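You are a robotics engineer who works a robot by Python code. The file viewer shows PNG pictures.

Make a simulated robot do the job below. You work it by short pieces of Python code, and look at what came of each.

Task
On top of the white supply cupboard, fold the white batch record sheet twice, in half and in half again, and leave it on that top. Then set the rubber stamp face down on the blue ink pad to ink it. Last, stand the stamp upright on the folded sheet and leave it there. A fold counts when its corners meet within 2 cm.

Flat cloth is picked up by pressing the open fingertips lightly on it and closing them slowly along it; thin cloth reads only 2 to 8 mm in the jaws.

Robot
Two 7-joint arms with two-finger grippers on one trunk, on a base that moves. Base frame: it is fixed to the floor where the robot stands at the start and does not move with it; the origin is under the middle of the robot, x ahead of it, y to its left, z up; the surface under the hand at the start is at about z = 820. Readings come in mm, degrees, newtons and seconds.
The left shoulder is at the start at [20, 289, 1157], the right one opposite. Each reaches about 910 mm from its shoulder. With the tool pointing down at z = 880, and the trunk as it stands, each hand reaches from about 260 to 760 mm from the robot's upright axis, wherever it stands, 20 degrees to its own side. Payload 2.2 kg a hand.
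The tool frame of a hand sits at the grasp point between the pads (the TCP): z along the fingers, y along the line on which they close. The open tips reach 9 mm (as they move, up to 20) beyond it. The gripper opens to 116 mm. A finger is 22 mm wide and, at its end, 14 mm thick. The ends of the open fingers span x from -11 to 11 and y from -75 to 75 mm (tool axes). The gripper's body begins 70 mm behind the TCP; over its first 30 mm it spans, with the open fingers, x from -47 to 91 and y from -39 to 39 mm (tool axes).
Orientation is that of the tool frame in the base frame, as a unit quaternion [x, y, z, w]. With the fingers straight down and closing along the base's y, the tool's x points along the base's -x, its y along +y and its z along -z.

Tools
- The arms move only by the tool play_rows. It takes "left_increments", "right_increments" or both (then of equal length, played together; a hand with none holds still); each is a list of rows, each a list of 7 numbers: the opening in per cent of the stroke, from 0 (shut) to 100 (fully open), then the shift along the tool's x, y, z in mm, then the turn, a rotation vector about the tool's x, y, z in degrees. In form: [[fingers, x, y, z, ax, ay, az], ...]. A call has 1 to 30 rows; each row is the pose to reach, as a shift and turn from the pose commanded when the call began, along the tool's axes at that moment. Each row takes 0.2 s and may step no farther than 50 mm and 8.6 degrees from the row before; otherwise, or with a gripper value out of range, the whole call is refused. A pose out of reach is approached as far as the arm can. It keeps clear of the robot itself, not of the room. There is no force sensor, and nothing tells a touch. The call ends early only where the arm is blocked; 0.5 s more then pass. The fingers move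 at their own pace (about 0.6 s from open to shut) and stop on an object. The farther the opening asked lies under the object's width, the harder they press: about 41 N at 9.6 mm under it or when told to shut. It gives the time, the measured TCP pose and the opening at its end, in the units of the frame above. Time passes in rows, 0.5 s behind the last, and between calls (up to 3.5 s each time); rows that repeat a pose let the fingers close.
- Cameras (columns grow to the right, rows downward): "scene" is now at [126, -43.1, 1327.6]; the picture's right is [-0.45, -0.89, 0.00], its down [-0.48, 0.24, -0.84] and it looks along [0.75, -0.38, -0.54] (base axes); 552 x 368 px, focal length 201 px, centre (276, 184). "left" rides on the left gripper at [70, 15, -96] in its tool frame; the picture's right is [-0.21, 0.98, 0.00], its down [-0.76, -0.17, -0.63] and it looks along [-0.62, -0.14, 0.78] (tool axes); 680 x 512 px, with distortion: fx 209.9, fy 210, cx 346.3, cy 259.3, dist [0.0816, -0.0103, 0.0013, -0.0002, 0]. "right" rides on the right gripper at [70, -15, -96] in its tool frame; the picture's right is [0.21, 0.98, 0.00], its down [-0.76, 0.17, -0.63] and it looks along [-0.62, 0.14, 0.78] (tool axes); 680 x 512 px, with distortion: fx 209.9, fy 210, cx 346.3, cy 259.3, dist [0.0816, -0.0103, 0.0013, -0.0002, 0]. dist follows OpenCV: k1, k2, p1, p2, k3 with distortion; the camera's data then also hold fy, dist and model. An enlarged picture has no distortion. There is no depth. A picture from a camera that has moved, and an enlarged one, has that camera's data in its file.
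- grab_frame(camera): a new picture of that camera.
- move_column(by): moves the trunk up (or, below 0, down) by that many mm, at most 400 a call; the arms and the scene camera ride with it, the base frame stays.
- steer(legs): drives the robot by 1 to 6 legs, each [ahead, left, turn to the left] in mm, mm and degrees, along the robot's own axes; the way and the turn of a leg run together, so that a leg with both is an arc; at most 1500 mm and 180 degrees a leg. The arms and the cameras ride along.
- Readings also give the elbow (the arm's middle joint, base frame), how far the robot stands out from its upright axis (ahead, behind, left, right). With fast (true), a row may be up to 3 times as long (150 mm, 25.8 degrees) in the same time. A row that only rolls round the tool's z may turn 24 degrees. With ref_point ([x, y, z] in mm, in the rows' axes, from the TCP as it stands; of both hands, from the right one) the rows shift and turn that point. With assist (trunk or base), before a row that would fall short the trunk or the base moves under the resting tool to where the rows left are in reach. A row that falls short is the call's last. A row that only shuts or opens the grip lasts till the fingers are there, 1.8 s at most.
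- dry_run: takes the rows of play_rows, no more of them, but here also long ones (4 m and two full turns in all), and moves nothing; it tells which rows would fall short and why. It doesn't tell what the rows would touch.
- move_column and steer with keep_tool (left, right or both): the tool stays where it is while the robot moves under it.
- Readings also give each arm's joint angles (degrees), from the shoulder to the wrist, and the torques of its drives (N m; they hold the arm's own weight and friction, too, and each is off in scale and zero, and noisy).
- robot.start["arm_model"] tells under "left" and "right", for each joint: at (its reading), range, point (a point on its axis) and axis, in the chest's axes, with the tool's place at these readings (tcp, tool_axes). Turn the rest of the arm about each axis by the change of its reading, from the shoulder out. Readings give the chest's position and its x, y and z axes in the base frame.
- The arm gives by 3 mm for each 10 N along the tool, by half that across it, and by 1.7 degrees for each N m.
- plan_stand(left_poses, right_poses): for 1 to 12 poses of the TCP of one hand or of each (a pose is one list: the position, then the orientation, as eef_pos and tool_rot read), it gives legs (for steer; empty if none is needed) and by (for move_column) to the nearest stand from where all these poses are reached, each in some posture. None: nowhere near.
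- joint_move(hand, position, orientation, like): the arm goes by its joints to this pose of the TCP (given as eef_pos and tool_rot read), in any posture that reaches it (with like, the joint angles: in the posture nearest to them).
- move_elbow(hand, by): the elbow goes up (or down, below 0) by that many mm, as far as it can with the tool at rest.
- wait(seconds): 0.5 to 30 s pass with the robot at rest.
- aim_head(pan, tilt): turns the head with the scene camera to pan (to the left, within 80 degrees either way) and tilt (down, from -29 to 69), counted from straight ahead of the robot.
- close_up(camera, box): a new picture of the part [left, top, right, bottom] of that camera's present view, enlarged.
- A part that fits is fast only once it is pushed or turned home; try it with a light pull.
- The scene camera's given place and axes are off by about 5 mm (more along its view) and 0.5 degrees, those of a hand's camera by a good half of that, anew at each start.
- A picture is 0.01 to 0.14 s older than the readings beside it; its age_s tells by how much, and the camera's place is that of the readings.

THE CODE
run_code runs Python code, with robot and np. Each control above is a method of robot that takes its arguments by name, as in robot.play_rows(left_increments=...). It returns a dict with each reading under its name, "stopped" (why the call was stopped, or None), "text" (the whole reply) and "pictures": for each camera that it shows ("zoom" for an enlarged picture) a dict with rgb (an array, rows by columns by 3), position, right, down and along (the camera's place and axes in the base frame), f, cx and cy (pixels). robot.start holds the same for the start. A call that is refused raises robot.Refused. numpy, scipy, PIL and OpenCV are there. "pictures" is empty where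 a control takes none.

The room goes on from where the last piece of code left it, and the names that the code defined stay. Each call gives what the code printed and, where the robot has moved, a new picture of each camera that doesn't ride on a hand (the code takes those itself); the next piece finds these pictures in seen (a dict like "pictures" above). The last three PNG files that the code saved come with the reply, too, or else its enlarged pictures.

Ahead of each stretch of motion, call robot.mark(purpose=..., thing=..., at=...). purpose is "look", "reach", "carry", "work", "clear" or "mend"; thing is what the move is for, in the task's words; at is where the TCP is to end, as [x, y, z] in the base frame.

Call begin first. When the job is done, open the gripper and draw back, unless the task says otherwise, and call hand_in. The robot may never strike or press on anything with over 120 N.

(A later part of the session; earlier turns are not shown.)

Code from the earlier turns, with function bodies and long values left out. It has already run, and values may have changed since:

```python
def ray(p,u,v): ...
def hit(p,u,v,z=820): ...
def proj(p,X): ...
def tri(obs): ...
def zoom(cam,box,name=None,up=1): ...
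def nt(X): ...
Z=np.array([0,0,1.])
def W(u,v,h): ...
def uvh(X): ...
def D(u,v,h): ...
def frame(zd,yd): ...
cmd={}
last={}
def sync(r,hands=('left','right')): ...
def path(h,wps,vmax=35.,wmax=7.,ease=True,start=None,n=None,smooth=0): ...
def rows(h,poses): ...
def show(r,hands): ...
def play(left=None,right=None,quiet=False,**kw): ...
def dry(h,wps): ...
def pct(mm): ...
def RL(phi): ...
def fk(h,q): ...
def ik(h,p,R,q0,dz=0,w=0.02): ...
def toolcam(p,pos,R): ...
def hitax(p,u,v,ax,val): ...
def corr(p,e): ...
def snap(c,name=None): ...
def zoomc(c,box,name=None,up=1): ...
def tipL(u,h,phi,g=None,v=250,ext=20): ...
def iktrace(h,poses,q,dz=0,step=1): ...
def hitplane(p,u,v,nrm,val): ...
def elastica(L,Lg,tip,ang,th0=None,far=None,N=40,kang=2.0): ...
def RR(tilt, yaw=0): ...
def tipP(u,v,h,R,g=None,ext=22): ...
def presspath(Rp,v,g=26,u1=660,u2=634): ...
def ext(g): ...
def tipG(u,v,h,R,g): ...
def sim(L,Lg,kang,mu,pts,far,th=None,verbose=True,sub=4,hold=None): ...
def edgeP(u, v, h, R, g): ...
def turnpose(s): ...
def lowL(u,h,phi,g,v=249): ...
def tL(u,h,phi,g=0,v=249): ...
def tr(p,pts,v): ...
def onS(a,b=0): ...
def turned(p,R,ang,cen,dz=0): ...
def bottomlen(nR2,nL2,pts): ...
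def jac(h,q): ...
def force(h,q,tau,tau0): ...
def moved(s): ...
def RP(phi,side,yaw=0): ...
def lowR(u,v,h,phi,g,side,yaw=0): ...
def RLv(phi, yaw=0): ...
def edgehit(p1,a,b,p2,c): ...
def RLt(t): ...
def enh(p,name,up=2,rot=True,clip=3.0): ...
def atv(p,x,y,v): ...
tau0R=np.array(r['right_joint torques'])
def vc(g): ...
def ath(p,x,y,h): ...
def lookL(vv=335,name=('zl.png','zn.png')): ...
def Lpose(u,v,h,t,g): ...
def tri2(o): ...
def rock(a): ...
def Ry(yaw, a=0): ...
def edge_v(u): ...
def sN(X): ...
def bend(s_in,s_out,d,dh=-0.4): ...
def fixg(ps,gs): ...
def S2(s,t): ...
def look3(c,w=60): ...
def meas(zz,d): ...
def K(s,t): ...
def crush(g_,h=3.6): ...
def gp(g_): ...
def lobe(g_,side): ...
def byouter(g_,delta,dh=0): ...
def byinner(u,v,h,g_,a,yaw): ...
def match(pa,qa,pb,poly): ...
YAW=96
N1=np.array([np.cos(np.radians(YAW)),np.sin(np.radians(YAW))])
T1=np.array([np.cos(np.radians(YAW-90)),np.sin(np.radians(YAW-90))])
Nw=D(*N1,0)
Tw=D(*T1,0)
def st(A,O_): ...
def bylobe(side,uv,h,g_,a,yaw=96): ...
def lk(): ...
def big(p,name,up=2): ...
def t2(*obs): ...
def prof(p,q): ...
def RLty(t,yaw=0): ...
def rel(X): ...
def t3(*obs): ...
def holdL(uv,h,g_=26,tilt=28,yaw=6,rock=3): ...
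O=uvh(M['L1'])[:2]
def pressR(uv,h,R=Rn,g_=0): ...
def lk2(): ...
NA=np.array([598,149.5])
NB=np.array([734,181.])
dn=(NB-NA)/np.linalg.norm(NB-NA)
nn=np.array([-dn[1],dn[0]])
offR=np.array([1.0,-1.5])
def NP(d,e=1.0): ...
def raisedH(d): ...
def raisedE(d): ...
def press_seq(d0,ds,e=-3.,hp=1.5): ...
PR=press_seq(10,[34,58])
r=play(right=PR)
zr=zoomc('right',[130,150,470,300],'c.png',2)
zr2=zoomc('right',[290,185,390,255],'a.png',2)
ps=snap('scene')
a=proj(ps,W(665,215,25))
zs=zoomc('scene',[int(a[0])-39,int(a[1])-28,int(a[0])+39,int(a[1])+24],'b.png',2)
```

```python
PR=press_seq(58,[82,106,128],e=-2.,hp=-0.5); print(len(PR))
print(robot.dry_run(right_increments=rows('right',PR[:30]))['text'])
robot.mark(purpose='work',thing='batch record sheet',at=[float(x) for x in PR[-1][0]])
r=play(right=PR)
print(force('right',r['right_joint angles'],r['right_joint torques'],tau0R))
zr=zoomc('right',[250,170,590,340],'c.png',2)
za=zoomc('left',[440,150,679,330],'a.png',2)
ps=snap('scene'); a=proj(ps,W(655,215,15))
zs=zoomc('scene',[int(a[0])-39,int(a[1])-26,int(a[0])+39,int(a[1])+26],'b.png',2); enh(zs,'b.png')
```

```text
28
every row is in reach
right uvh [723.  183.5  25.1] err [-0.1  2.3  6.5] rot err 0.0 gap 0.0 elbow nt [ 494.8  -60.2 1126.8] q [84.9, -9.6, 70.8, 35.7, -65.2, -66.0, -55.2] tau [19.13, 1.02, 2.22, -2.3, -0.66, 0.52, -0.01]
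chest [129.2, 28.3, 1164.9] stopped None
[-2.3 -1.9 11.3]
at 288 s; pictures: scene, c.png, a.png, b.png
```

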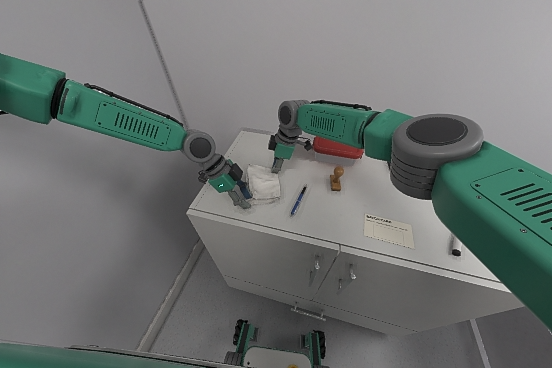

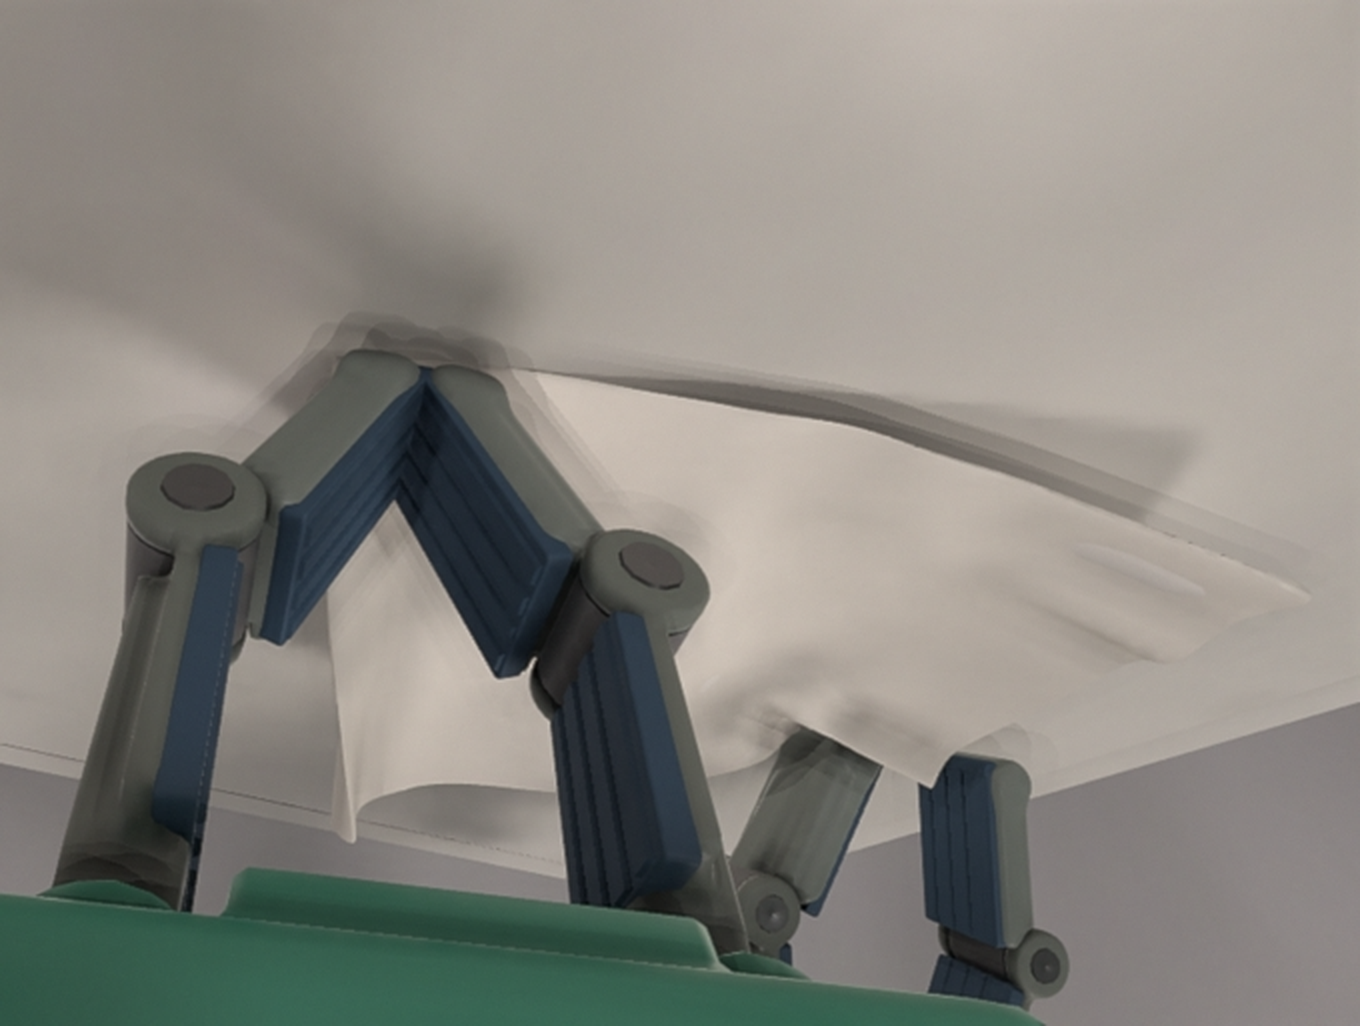

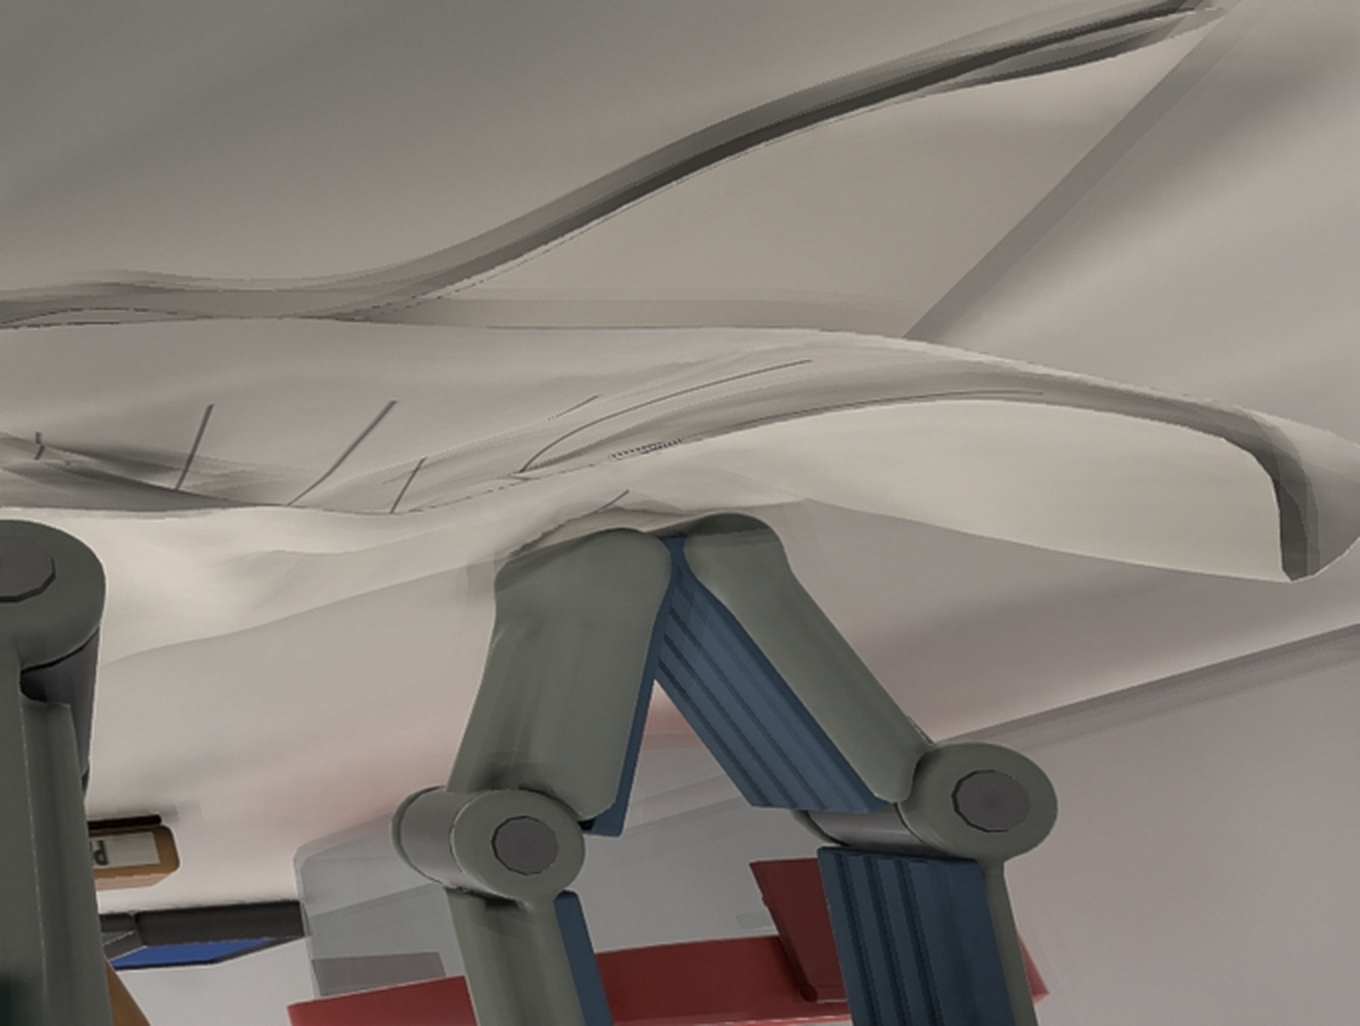

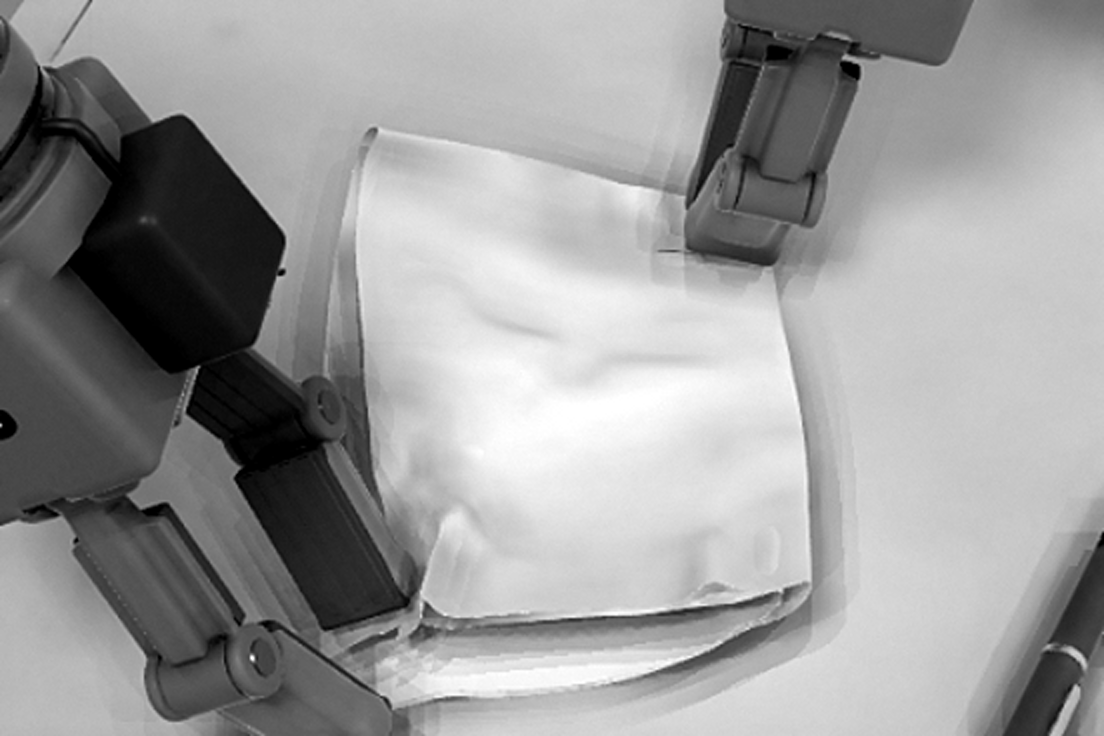

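```python
Rf=RLty(15,10)
def pressL(uv,h,R=Rf,g_=0): return (W(uv[0]+1.3,uv[1]+2,h)-R.apply([11,0,ext(g_)]),R,g_)
PL=path('left',[holdL(O+4*N1+19*T1,30),holdL(O+22*N1+24*T1,62),pressL(np.array([700,300.]),68)],vmax=24,smooth=1)
qL=np.array(last['r']['left_joint angles']); q=iktrace('left',PL+[pressL(np.array([720,275.]),2),pressL(np.array([730,225.]),2)],qL,step=3)
print(robot.dry_run(left_increments=rows('left',PL))['text'])
robot.mark(purpose='reach',thing='batch record sheet',at=[float(x) for x in PL[-1][0]])
r=play(left=PL)
pl=snap('left','l.png')
ps=snap('scene'); a=proj(ps,W(655,215,15))
zs=zoomc('scene',[int(a[0])-39,int(a[1])-26,int(a[0])+39,int(a[1])+26],'b.png',2); enh(zs,'b.png')
zr=zoomc('right',[250,170,590,340],'c.png',2)
```

```text
0 [107.3  33.1  46.2 103.6 -54.4 -32.6 -46. ] 0.0 [ 355.5  592.3 1230.9]
3 [111.5  35.7  48.1 102.4 -51.6 -39.6 -47.9] 0.0 [ 339.3  604.  1251.2]
6 [110.3  28.8  48.4  88.6 -50.4 -46.9 -49.1] 0.0 [ 366.9  568.6 1252.2]
9 [107.9  22.6  48.6  75.6 -49.7 -52.9 -51.2] 0.0 [ 389.8  535.5 1243.2]
11 [ 97.4  10.2  50.3  60.4 -48.7 -51.6 -51.3] 0.0 [ 428.6  462.6 1183.8]
every row is in reach
left uvh [701.9 295.2  85.5] err [-0.4 -0.6 -1.6] rot err 0.0 gap 0.1 elbow nt [ 389.3  535.1 1252.8] q [107.8, 22.5, 47.8, 76.6, -49.6, -51.5, -50.9] tau [28.79, -0.12, 3.7, -5.04, 0.21, 0.27, -0.31]
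chest [129.0, 28.8, 1164.7] stopped None
at 291 s; pictures: scene, l.png, b.png, c.png
```

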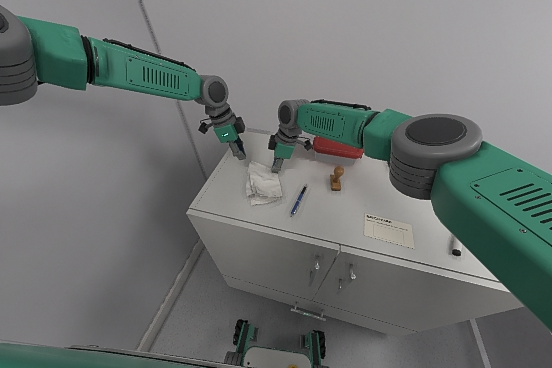

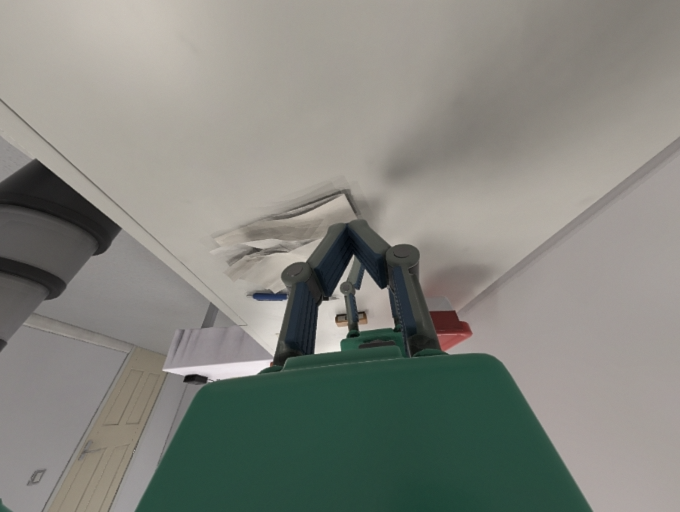

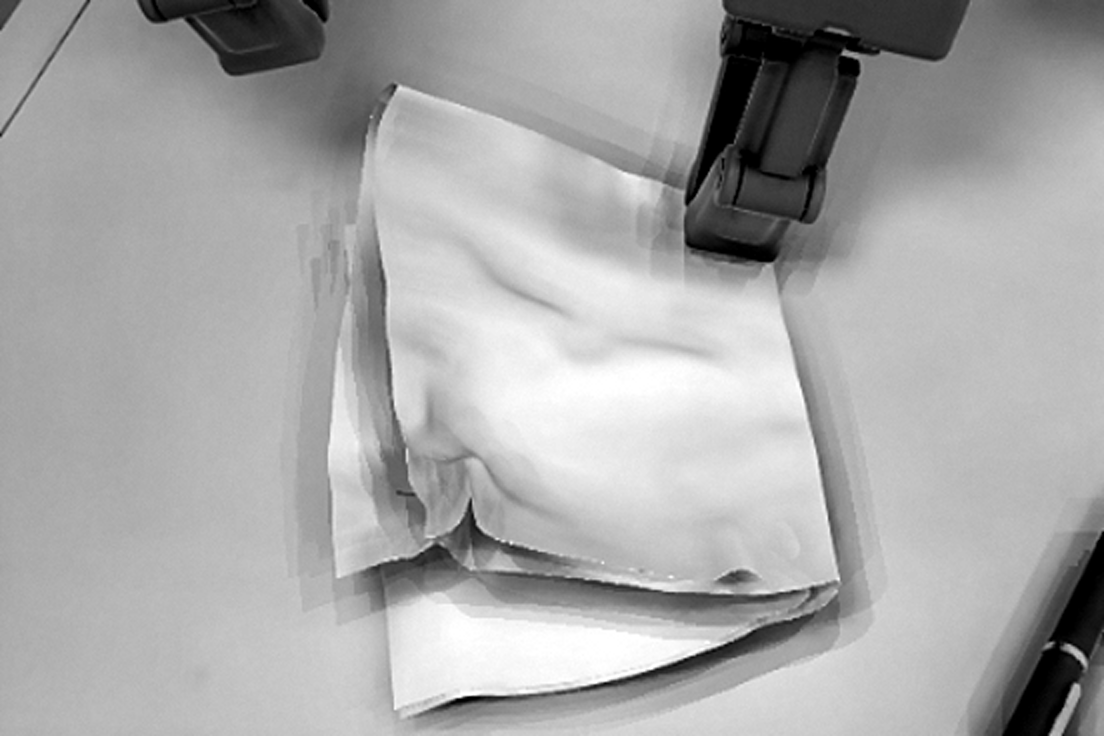

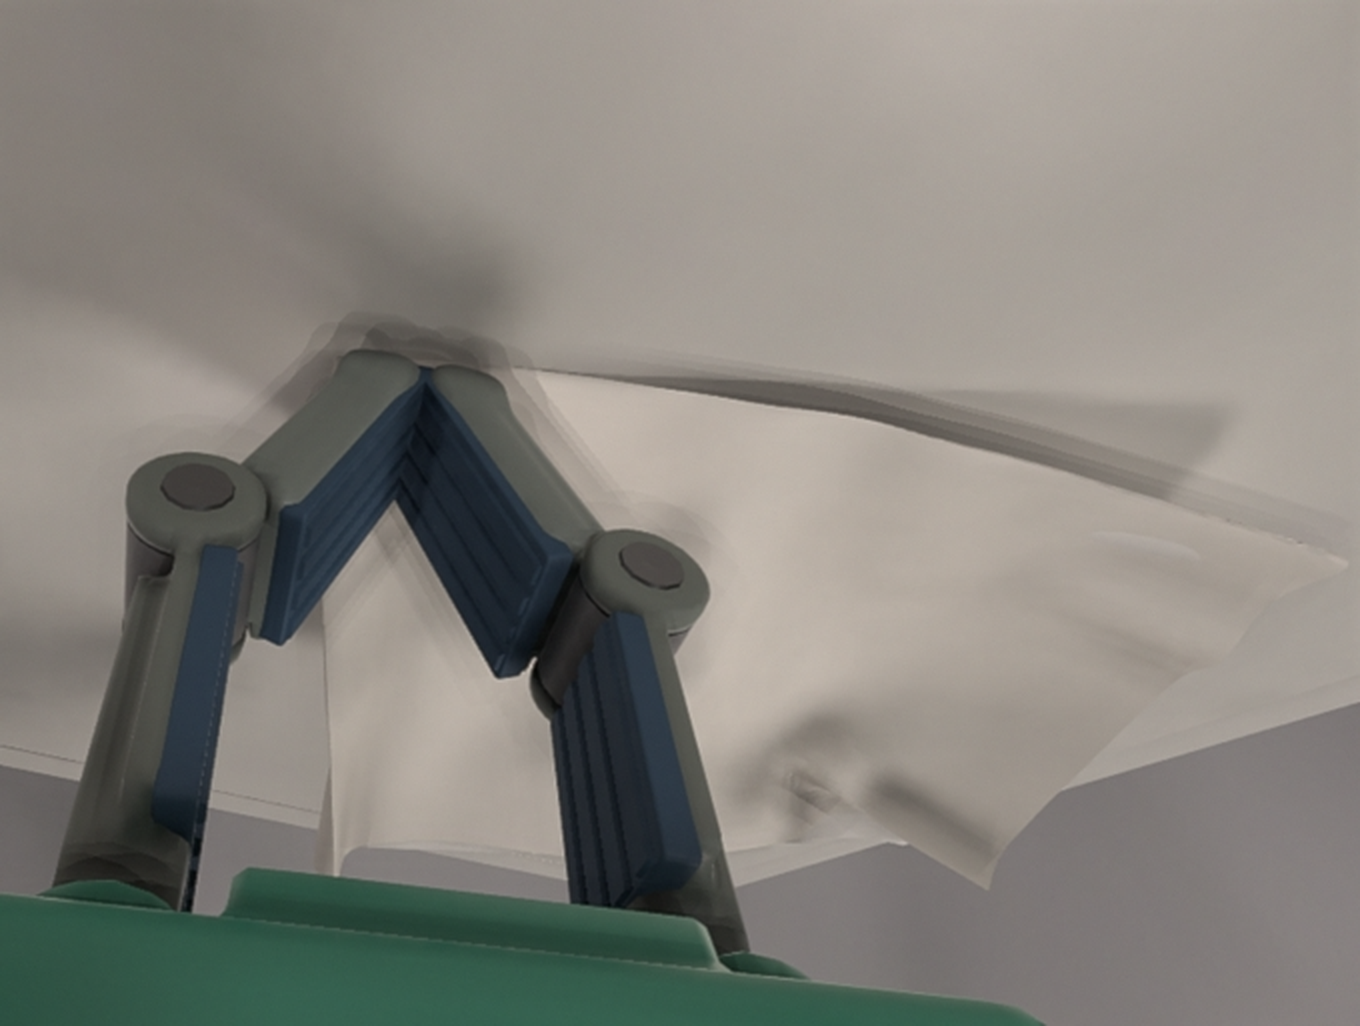

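```python
za=zoomc('left',[195,170,385,310],'a.png',2)
zb=zoomc('left',[205,220,295,290],'c.png',2); enh(zb,'c.png')
a=proj(ps,W(590,235,25))
zs2=zoomc('scene',[int(a[0])-15,int(a[1])-12,int(a[0])+21,int(a[1])+12],'b.png',2); enh(zs2,'b.png')
```

```text
at 291 s; pictures: a.png, c.png, b.png
```

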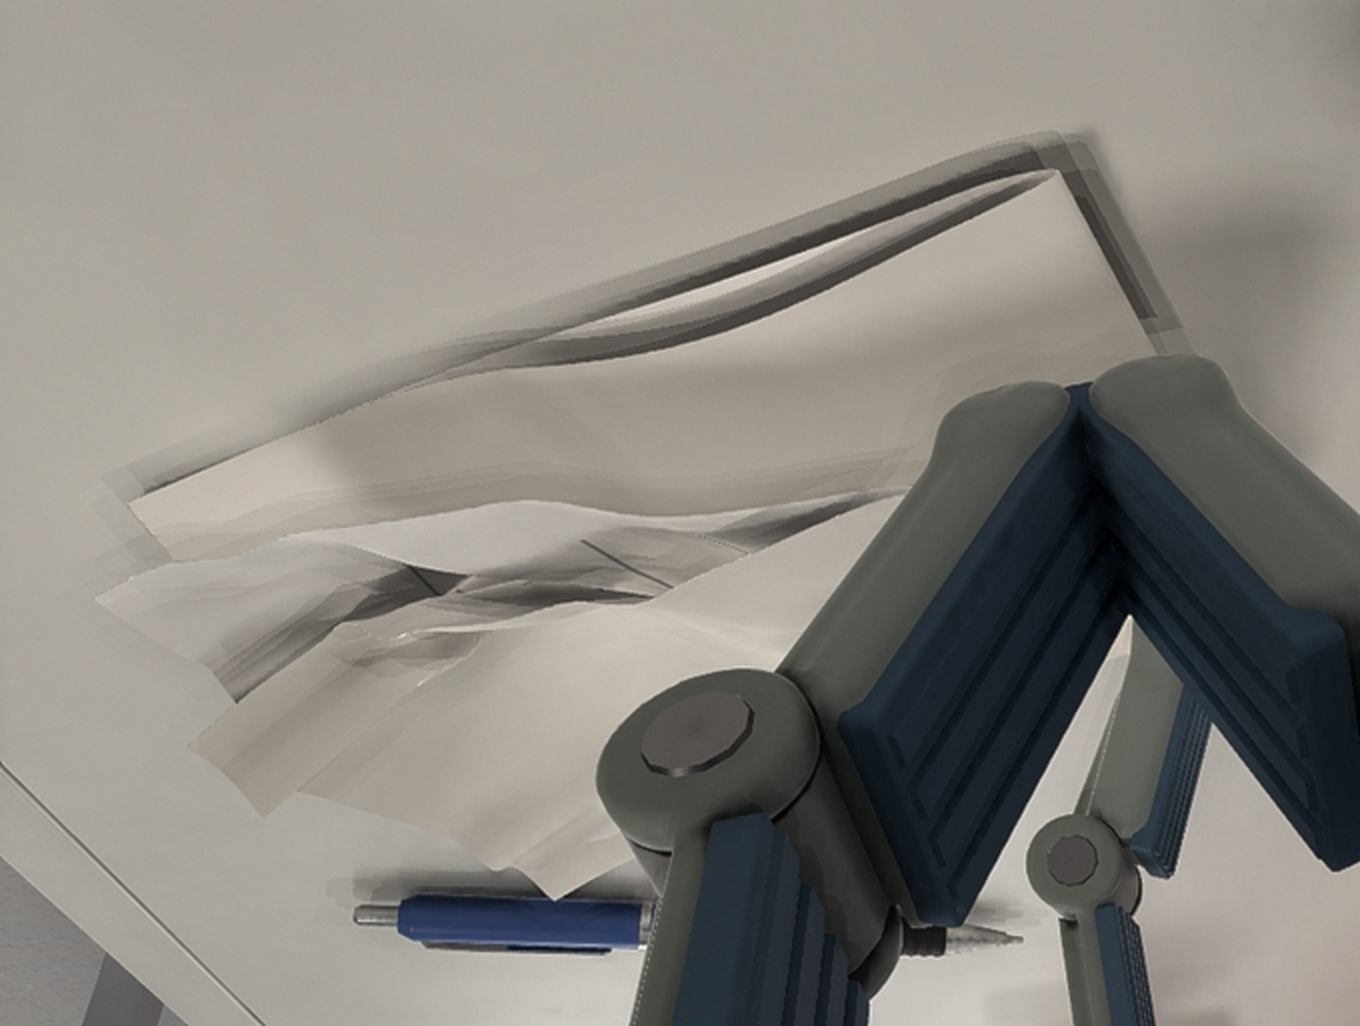

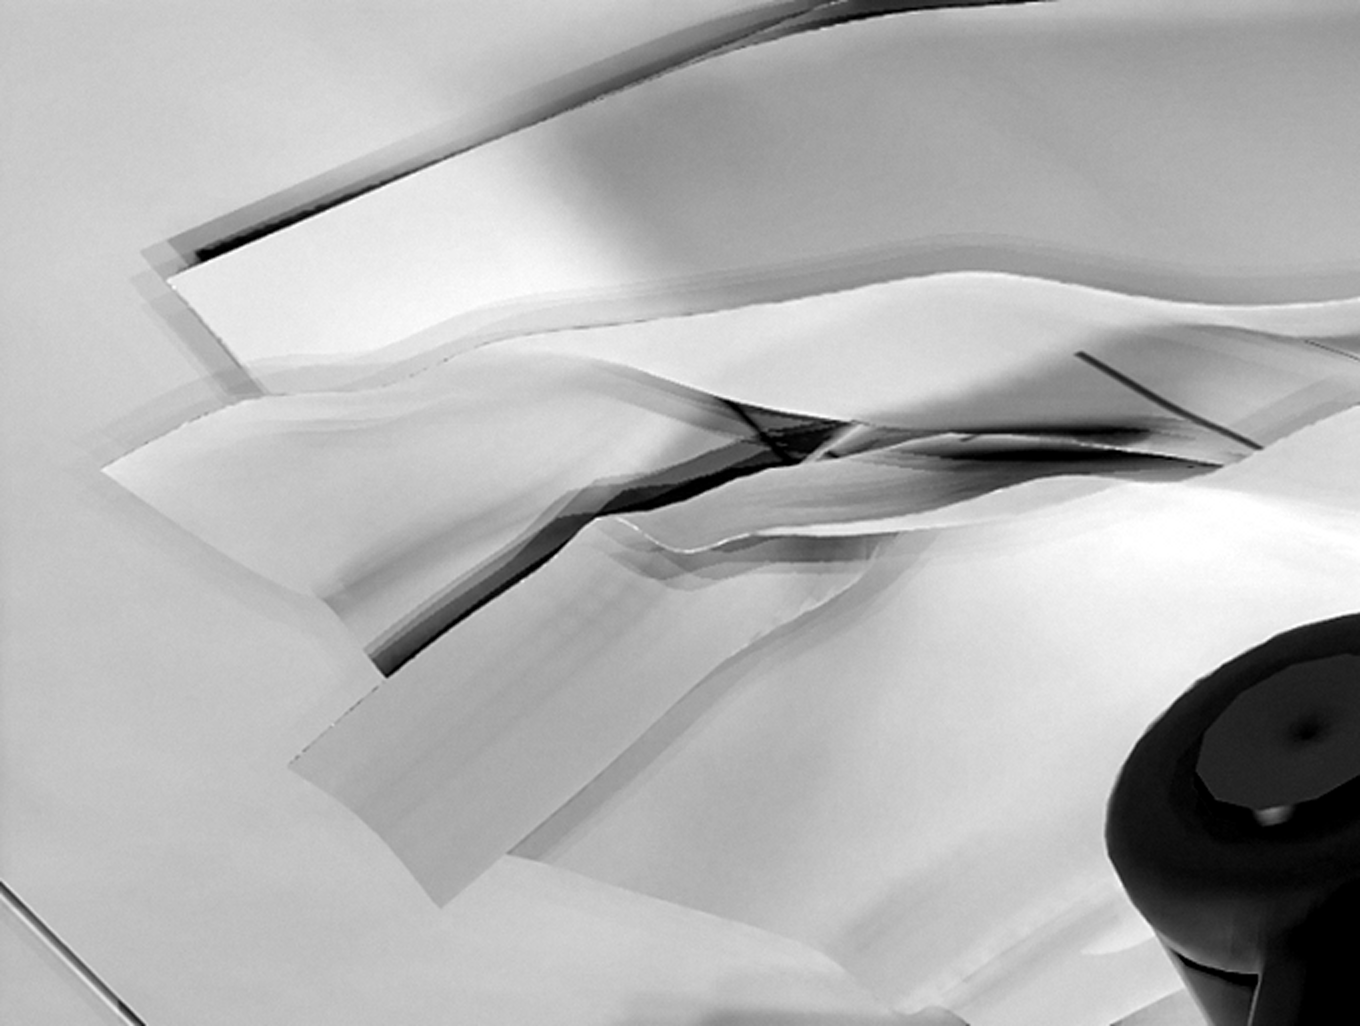

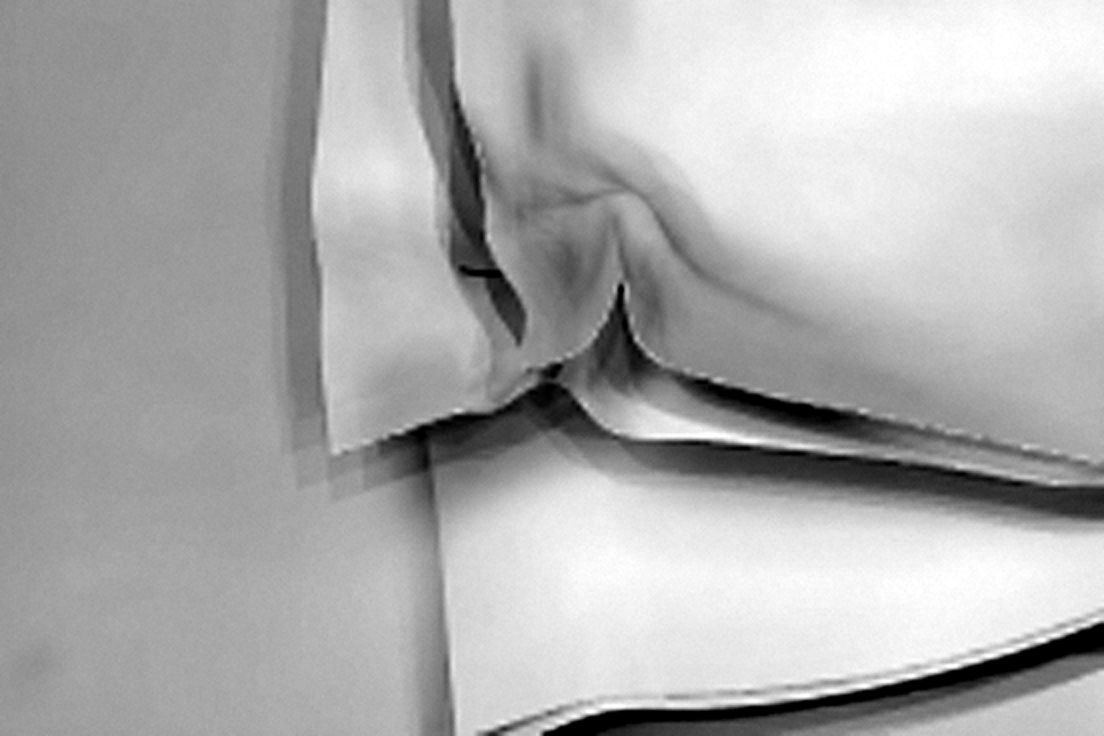

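```python
def T3(*obs):
    X,e_=tri([(p,q[0]/2,q[1]/2) for p,q in obs]); return X,e_
pts=dict(L1=[(zb,(166,279)),(zs,(402,718))],L2=[(zb,(168,284)),(zs,(395,709))],L3=[(zb,(101,468)),(zs2,(333,456))],L4=[(zb,(288,765)),(zs2,(527,372))],
 ap4=[(zb,(441,908)),(zs2,(621,283)),(zr,(990,889))],nose=[(za,(555,899)),(zs,(837,579)),(zr,(1347,564))])
M={}
for n,o in pts.items():
    M[n],e_=T3(*o); d=M[n]-M['L1']; print(n,uvh(M[n]),np.round([d@Nw,d@Tw,d[2]],1),e_)
print(ath(za,1056/2,170/2,6))
```

```text
L1 [563.7 228.9   1.9] [0. 0. 0.] [0.9, 0.9]
L2 [564.9 230.4   3.5] [1.3 1.3 1.6] [1.1, 1.1]
L3 [576.1 243.5  31.3] [13.2 13.9 29.5] [1.1, 1.1]
L4 [581.6 224.7  42.1] [-6.1 17.3 40.2] [1.1, 1.1]
ap4 [589.2 216.7  49.1] [-14.8  24.1  47.3] [1.5, 1.5, 0.6]
nose [601.6 141.4  24.6] [-91.   28.5  22.7] [1.0, 0.9, 0.7]
[701.6 278.1   6. ]
at 291 s; pictures: none, as the robot has not moved
```

```python
p,R,g_=cmd['right']
PR=path('right',[(p+28*Z,R,g_),(p+D(-25,-22,62),R,g_)],vmax=16,smooth=1)
robot.mark(purpose='clear',thing='batch record sheet',at=[float(x) for x in PR[-1][0]])
r=play(right=PR)
za=zoomc('left',[195,170,385,310],'a.png',2)
ps=snap('scene'); a=proj(ps,W(650,215,15))
zs=zoomc('scene',[int(a[0])-39,int(a[1])-26,int(a[0])+39,int(a[1])+26],'b.png',2); enh(zs,'b.png')
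zr=zoomc('right',[270,150,520,330],'c.png',2)
```

```text
right uvh [698.6 159.7  81.3] err [0.6 0.5 0.7] rot err 0.2 gap 0.0 elbow nt [ 518.7 -119.8 1182.9] q [94.4, 0.5, 69.3, 58.4, -64.4, -63.8, -44.4] tau [26.41, 1.46, 7.74, -2.15, 0.16, 0.49, 0.09]
chest [132.4, 29.0, 1163.6] stopped None
at 294 s; pictures: scene, a.png, b.png, c.png
```

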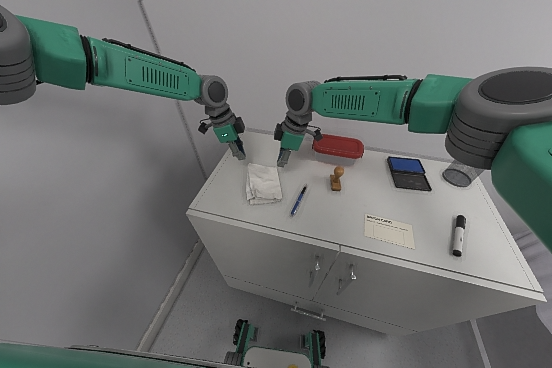

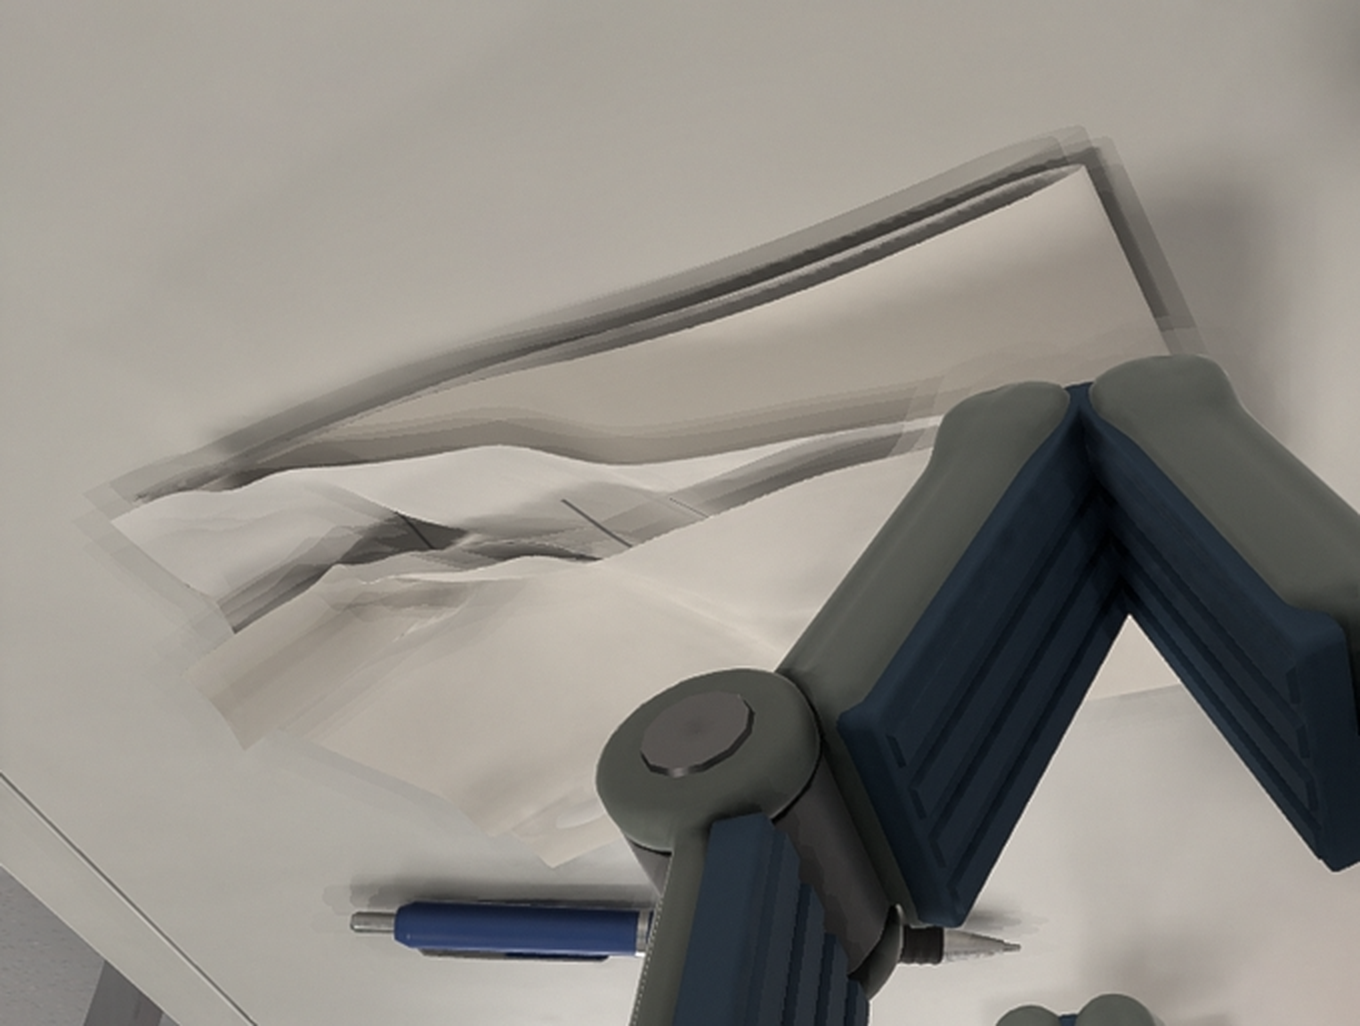

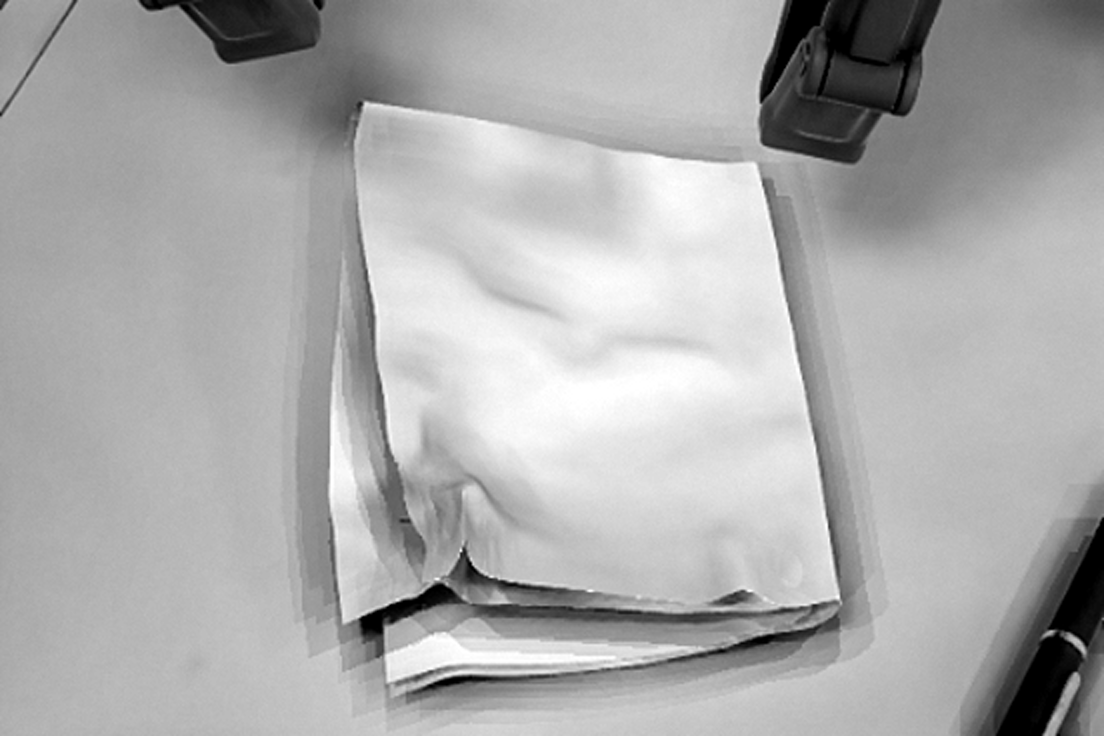

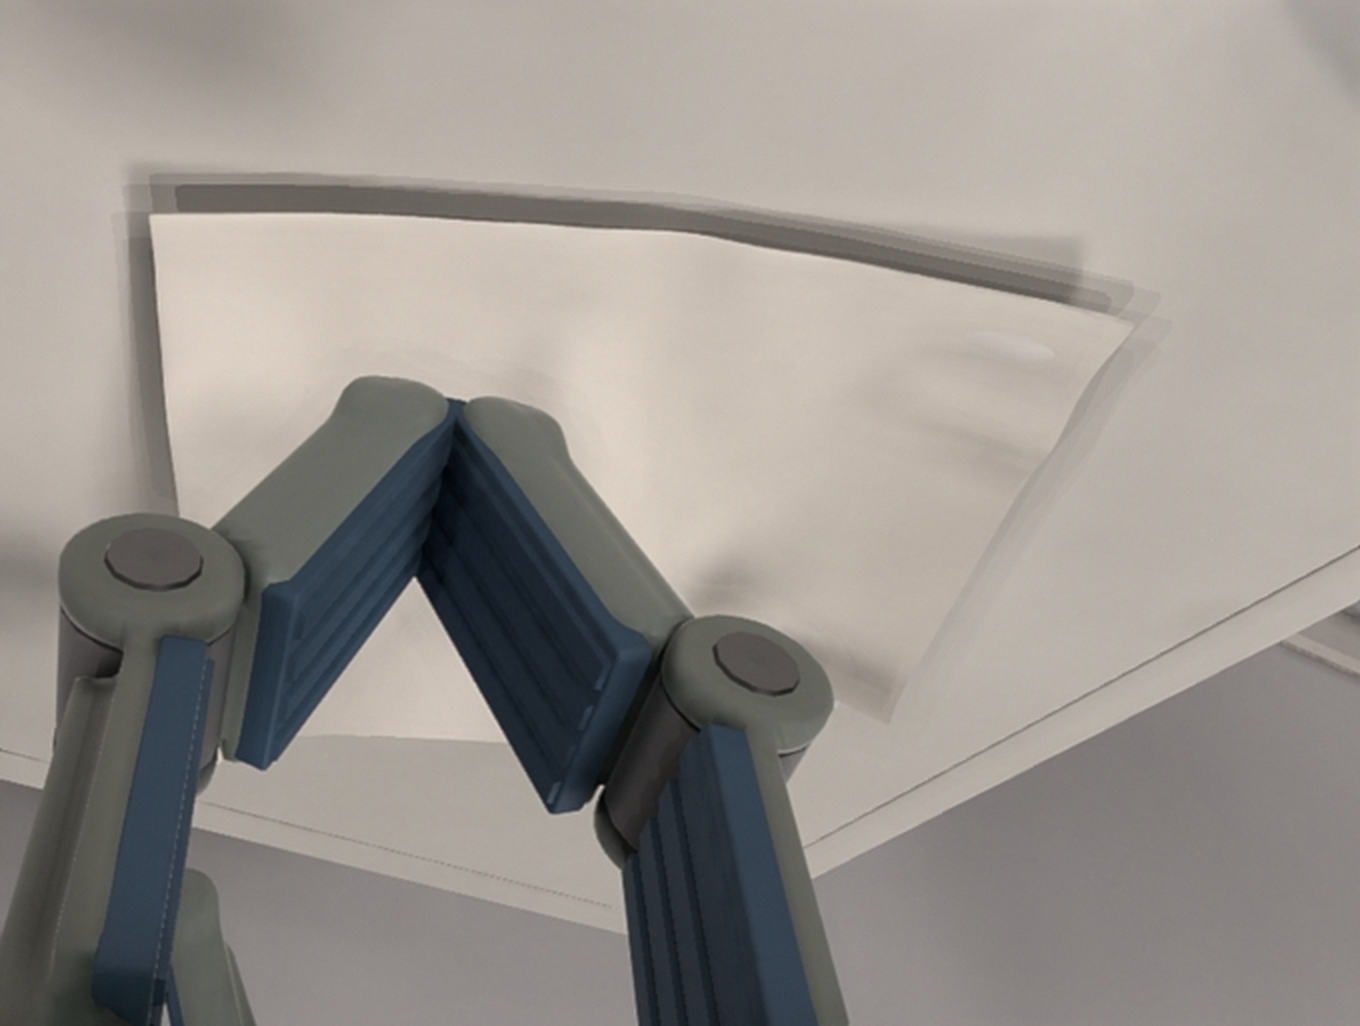

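```python
a=proj(ps,W(585,232,18))
zs2=zoomc('scene',[int(a[0])-15,int(a[1])-12,int(a[0])+21,int(a[1])+12],'b.png',2); enh(zs2,'b.png')
zb=zoomc('left',[205,215,295,285],'c.png',2); enh(zb,'c.png')
print('nose near',t2((za,(552,868)),(zs,(840,601)),(zr,(1135,323))))
print('nose far',t2((zs,(757,162)),(zr,(149,214))))
print('apex',t2((za,(245,750)),(zs,(465,543)),(zr,(891,722))))
print('L3',t2((za,(111,520)),(zs,(343,625))))
print('L1',ath(zs,394/2,697/2,2.2),'far bottom',ath(za,1084/2,165/2,4))
for h in (30,35,40,45): print('far top',ath(zs,362/2,101/2,h))
```

```text
nose near (array([598.8, 139.5,  15.9]), [0.5, 0.8, 0.5])
nose far (array([734.8, 184.2,  10.2]), [0.3, 0.3])
apex (array([583. , 216.7,  36.7]), [0.8, 1.0, 0.4])
L3 (array([572.2, 242.6,  16.2]), [0.7, 0.7])
L1 [565.1 231.2   2.2] far bottom [704.3 278.9   4. ]
far top [717.3 279.4  30. ]
far top [712.  277.4  35. ]
far top [706.8 275.4  40. ]
far top [701.6 273.4  45. ]
at 294 s; pictures: b.png, c.png
```

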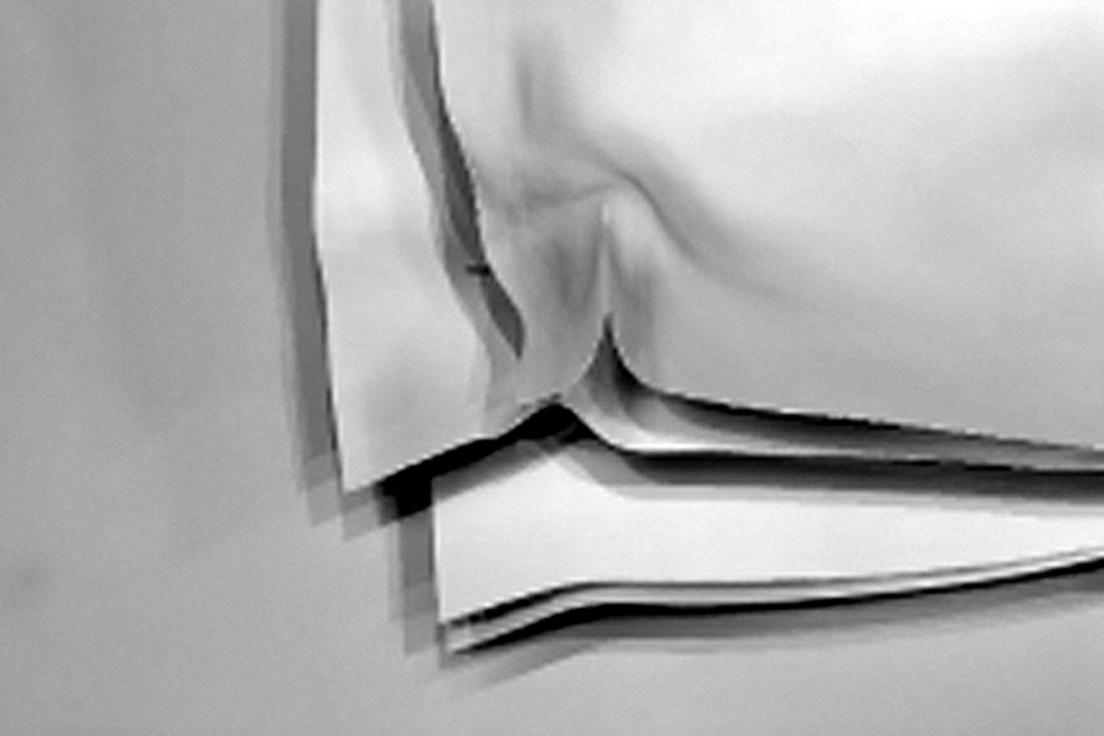

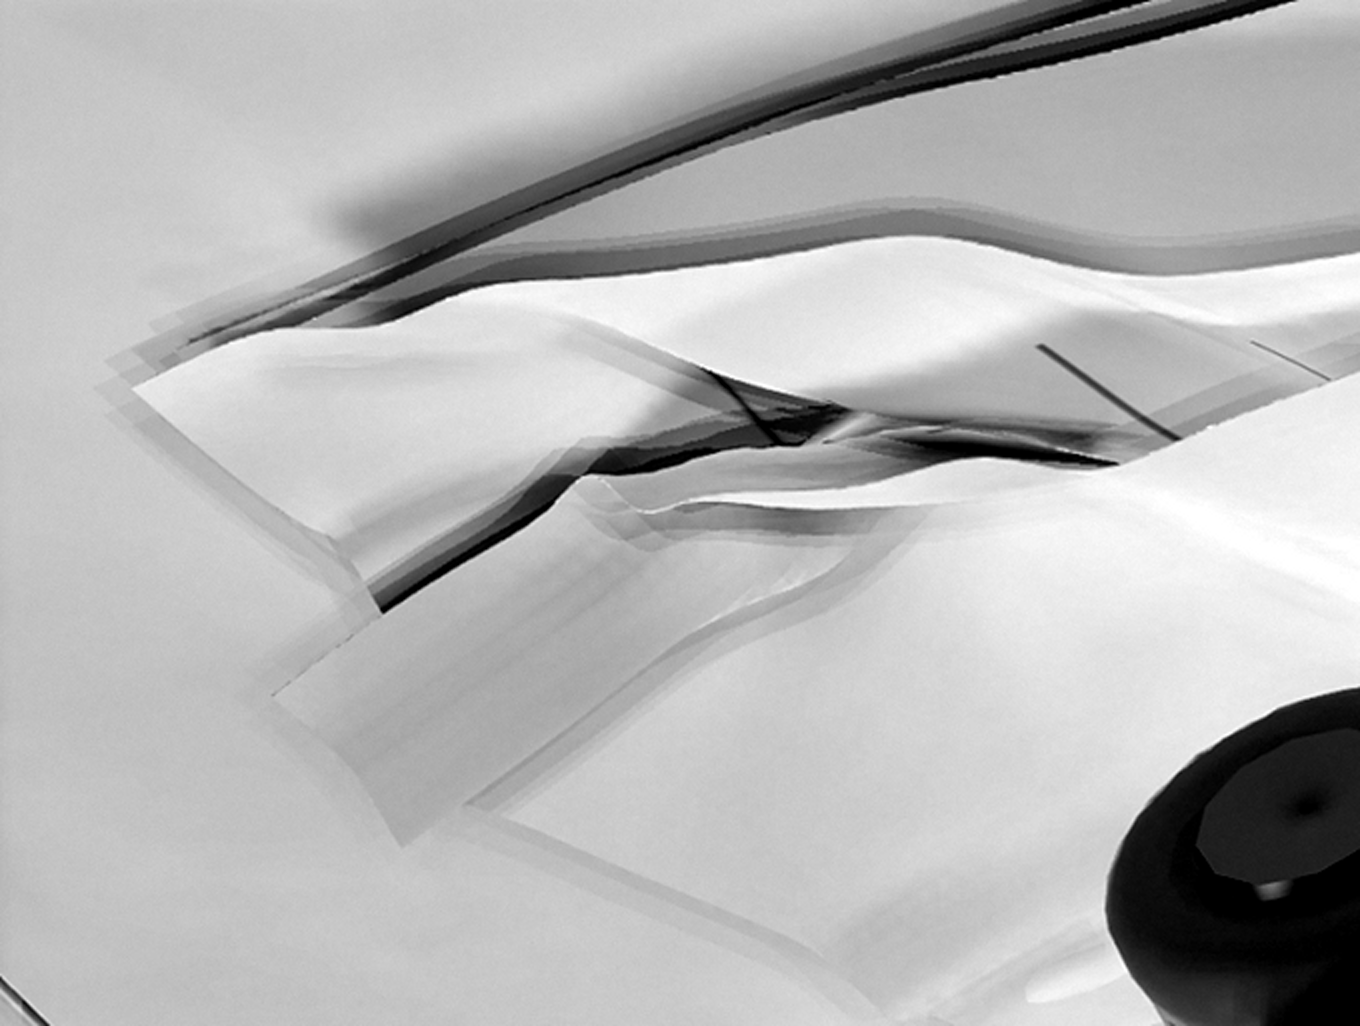

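```python
def setframe(y):
    global N1,T1,Nw,Tw,YAW
    YAW=y; N1=np.array([np.cos(np.radians(y)),np.sin(np.radians(y))]); T1=np.array([np.cos(np.radians(y-90)),np.sin(np.radians(y-90))]); Nw=D(*N1,0); Tw=D(*T1,0)
setframe(109)
def rep(M):
    for n,X in M.items():
        d=X-M['L1']; print(n,uvh(X),'s,t,dh',np.round([d@Nw,d@Tw,d[2]],1))
    ks=[k for k in ('L1','L2','L3','L4') if k in M]
    print({a+b:round(float(np.linalg.norm(M[a]-M[b])),1) for i,a in enumerate(ks) for b in ks[i+1:]})
M=dict(L1=hit(zs2,449/2,655/2,816+2.2),L2=hit(zs2,441/2,622/2,816+7),L3=T3((zb,(132,389)),(zs2,(344,493)))[0],L4=T3((zb,(272,696)),(zs2,(522,408)))[0],
   ap4=T3((zb,(402,848)),(zs2,(608,320)))[0],ap3=hit(zs2,557/2,402/2,816+24),nose=W(598.8,139.5,15.9),nosefar=W(734.8,184.2,10.2),farbot=W(704.3,278.9,4))
rep(M)
for h in (30,35,40,45): 
    X=hit(zs,362/2,101/2,816+h); print(h,np.linalg.norm(X-M['nosefar']),np.linalg.norm(X-M['L4']),np.linalg.norm(X-M['nose']))
```

```text
L1 [564.6 231.7   2.2] s,t,dh [0. 0. 0.]
L2 [565.  232.2   7. ] s,t,dh [0.3 0.6 4.8]
L3 [572.2 242.6  16.5] s,t,dh [ 7.8 10.8 14.3]
L4 [576.2 224.7  29.3] s,t,dh [-10.4   8.7  27.1]
ap4 [583.  216.9  37. ] s,t,dh [-19.9  12.6  34.8]
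ap3 [581.1 223.3  24. ] s,t,dh [-13.3  12.9  21.8]
nose [598.8 139.5  15.9] s,t,dh [-98.3   2.4  13.7]
nosefar [734.8 184.2  10.2] s,t,dh [-100.3  145.5    8. ]
farbot [704.3 278.9   4. ] s,t,dh [ -0.9 147.5   1.8]
{'L1L2': 4.8, 'L1L3': 19.6, 'L1L4': 30.3, 'L2L3': 15.9, 'L2L4': 26.1, 'L3L4': 22.4}
30 98.80982356175363 151.33354858732216 183.85749942291866
35 99.08028145595316 145.84475708556428 179.44256729606474
40 99.91536276512848 140.54252030141419 175.2379708384208
45 101.3011049376751 135.44874845494107 171.25920264716297
at 294 s; pictures: none, as the robot has not moved
```

```python
O3=M['L1']; O=uvh(O3)[:2]
def ont(p,q,t):
    o,d=ray(p,q[0]/2,q[1]/2); k=(t-(o-O3)@Tw)/(d@Tw); return rel(o+k*d)
for q in [(757,162),(700,160),(640,152),(560,137),(480,120),(400,106),(362,101)]: print('far',ont(zs,q,146))
for q in [(840,601),(800,604),(745,591),(700,603),(650,600),(560,588),(490,578),(465,543),(425,590)]: print('near L4',ont(zs,q,3+8*(840-q[0])/400))
for q in [(835,618),(780,636),(700,655),(600,668),(500,675),(445,679),(394,697)]: print('near L1',ont(zs,q,1))
zc=zoomc('right',[275,170,345,300],'c.png',2); enh(zc,'c.png')
a=proj(ps,W(720,235,20))
zd=zoomc('scene',[int(a[0])-18,int(a[1])-10,int(a[0])+18,int(a[1])+14],'b.png',2); enh(zd,'b.png')
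```

```text
far [-100.2  146.    10.1]
far [-85.9 146.   12.7]
far [-71.  146.   17.3]
far [-51.5 146.   24.8]
far [-32.6 146.   32.9]
far [-13.9 146.   39.7]
far [ -5.1 146.   42.4]
near L4 [-97.6   3.   15. ]
near L4 [-89.    3.8  14.5]
near L4 [-77.2   4.9  19.7]
near L4 [-67.6   5.8  16.1]
near L4 [-57.    6.8  17.8]
near L4 [-38.1   8.6  23. ]
near L4 [-23.6  10.   27.2]
near L4 [-19.2  10.5  39.1]
near L4 [-9.7 11.3 23.9]
near L1 [-96.3   1.   11.8]
near L1 [-84.3   1.    7.6]
near L1 [-66.9   1.    4. ]
near L1 [-45.1   1.    3.4]
near L1 [-23.6   1.    4.9]
near L1 [-11.8   1.    5.7]
near L1 [-0.6  1.   1.3]
at 294 s; pictures: c.png, b.png
```

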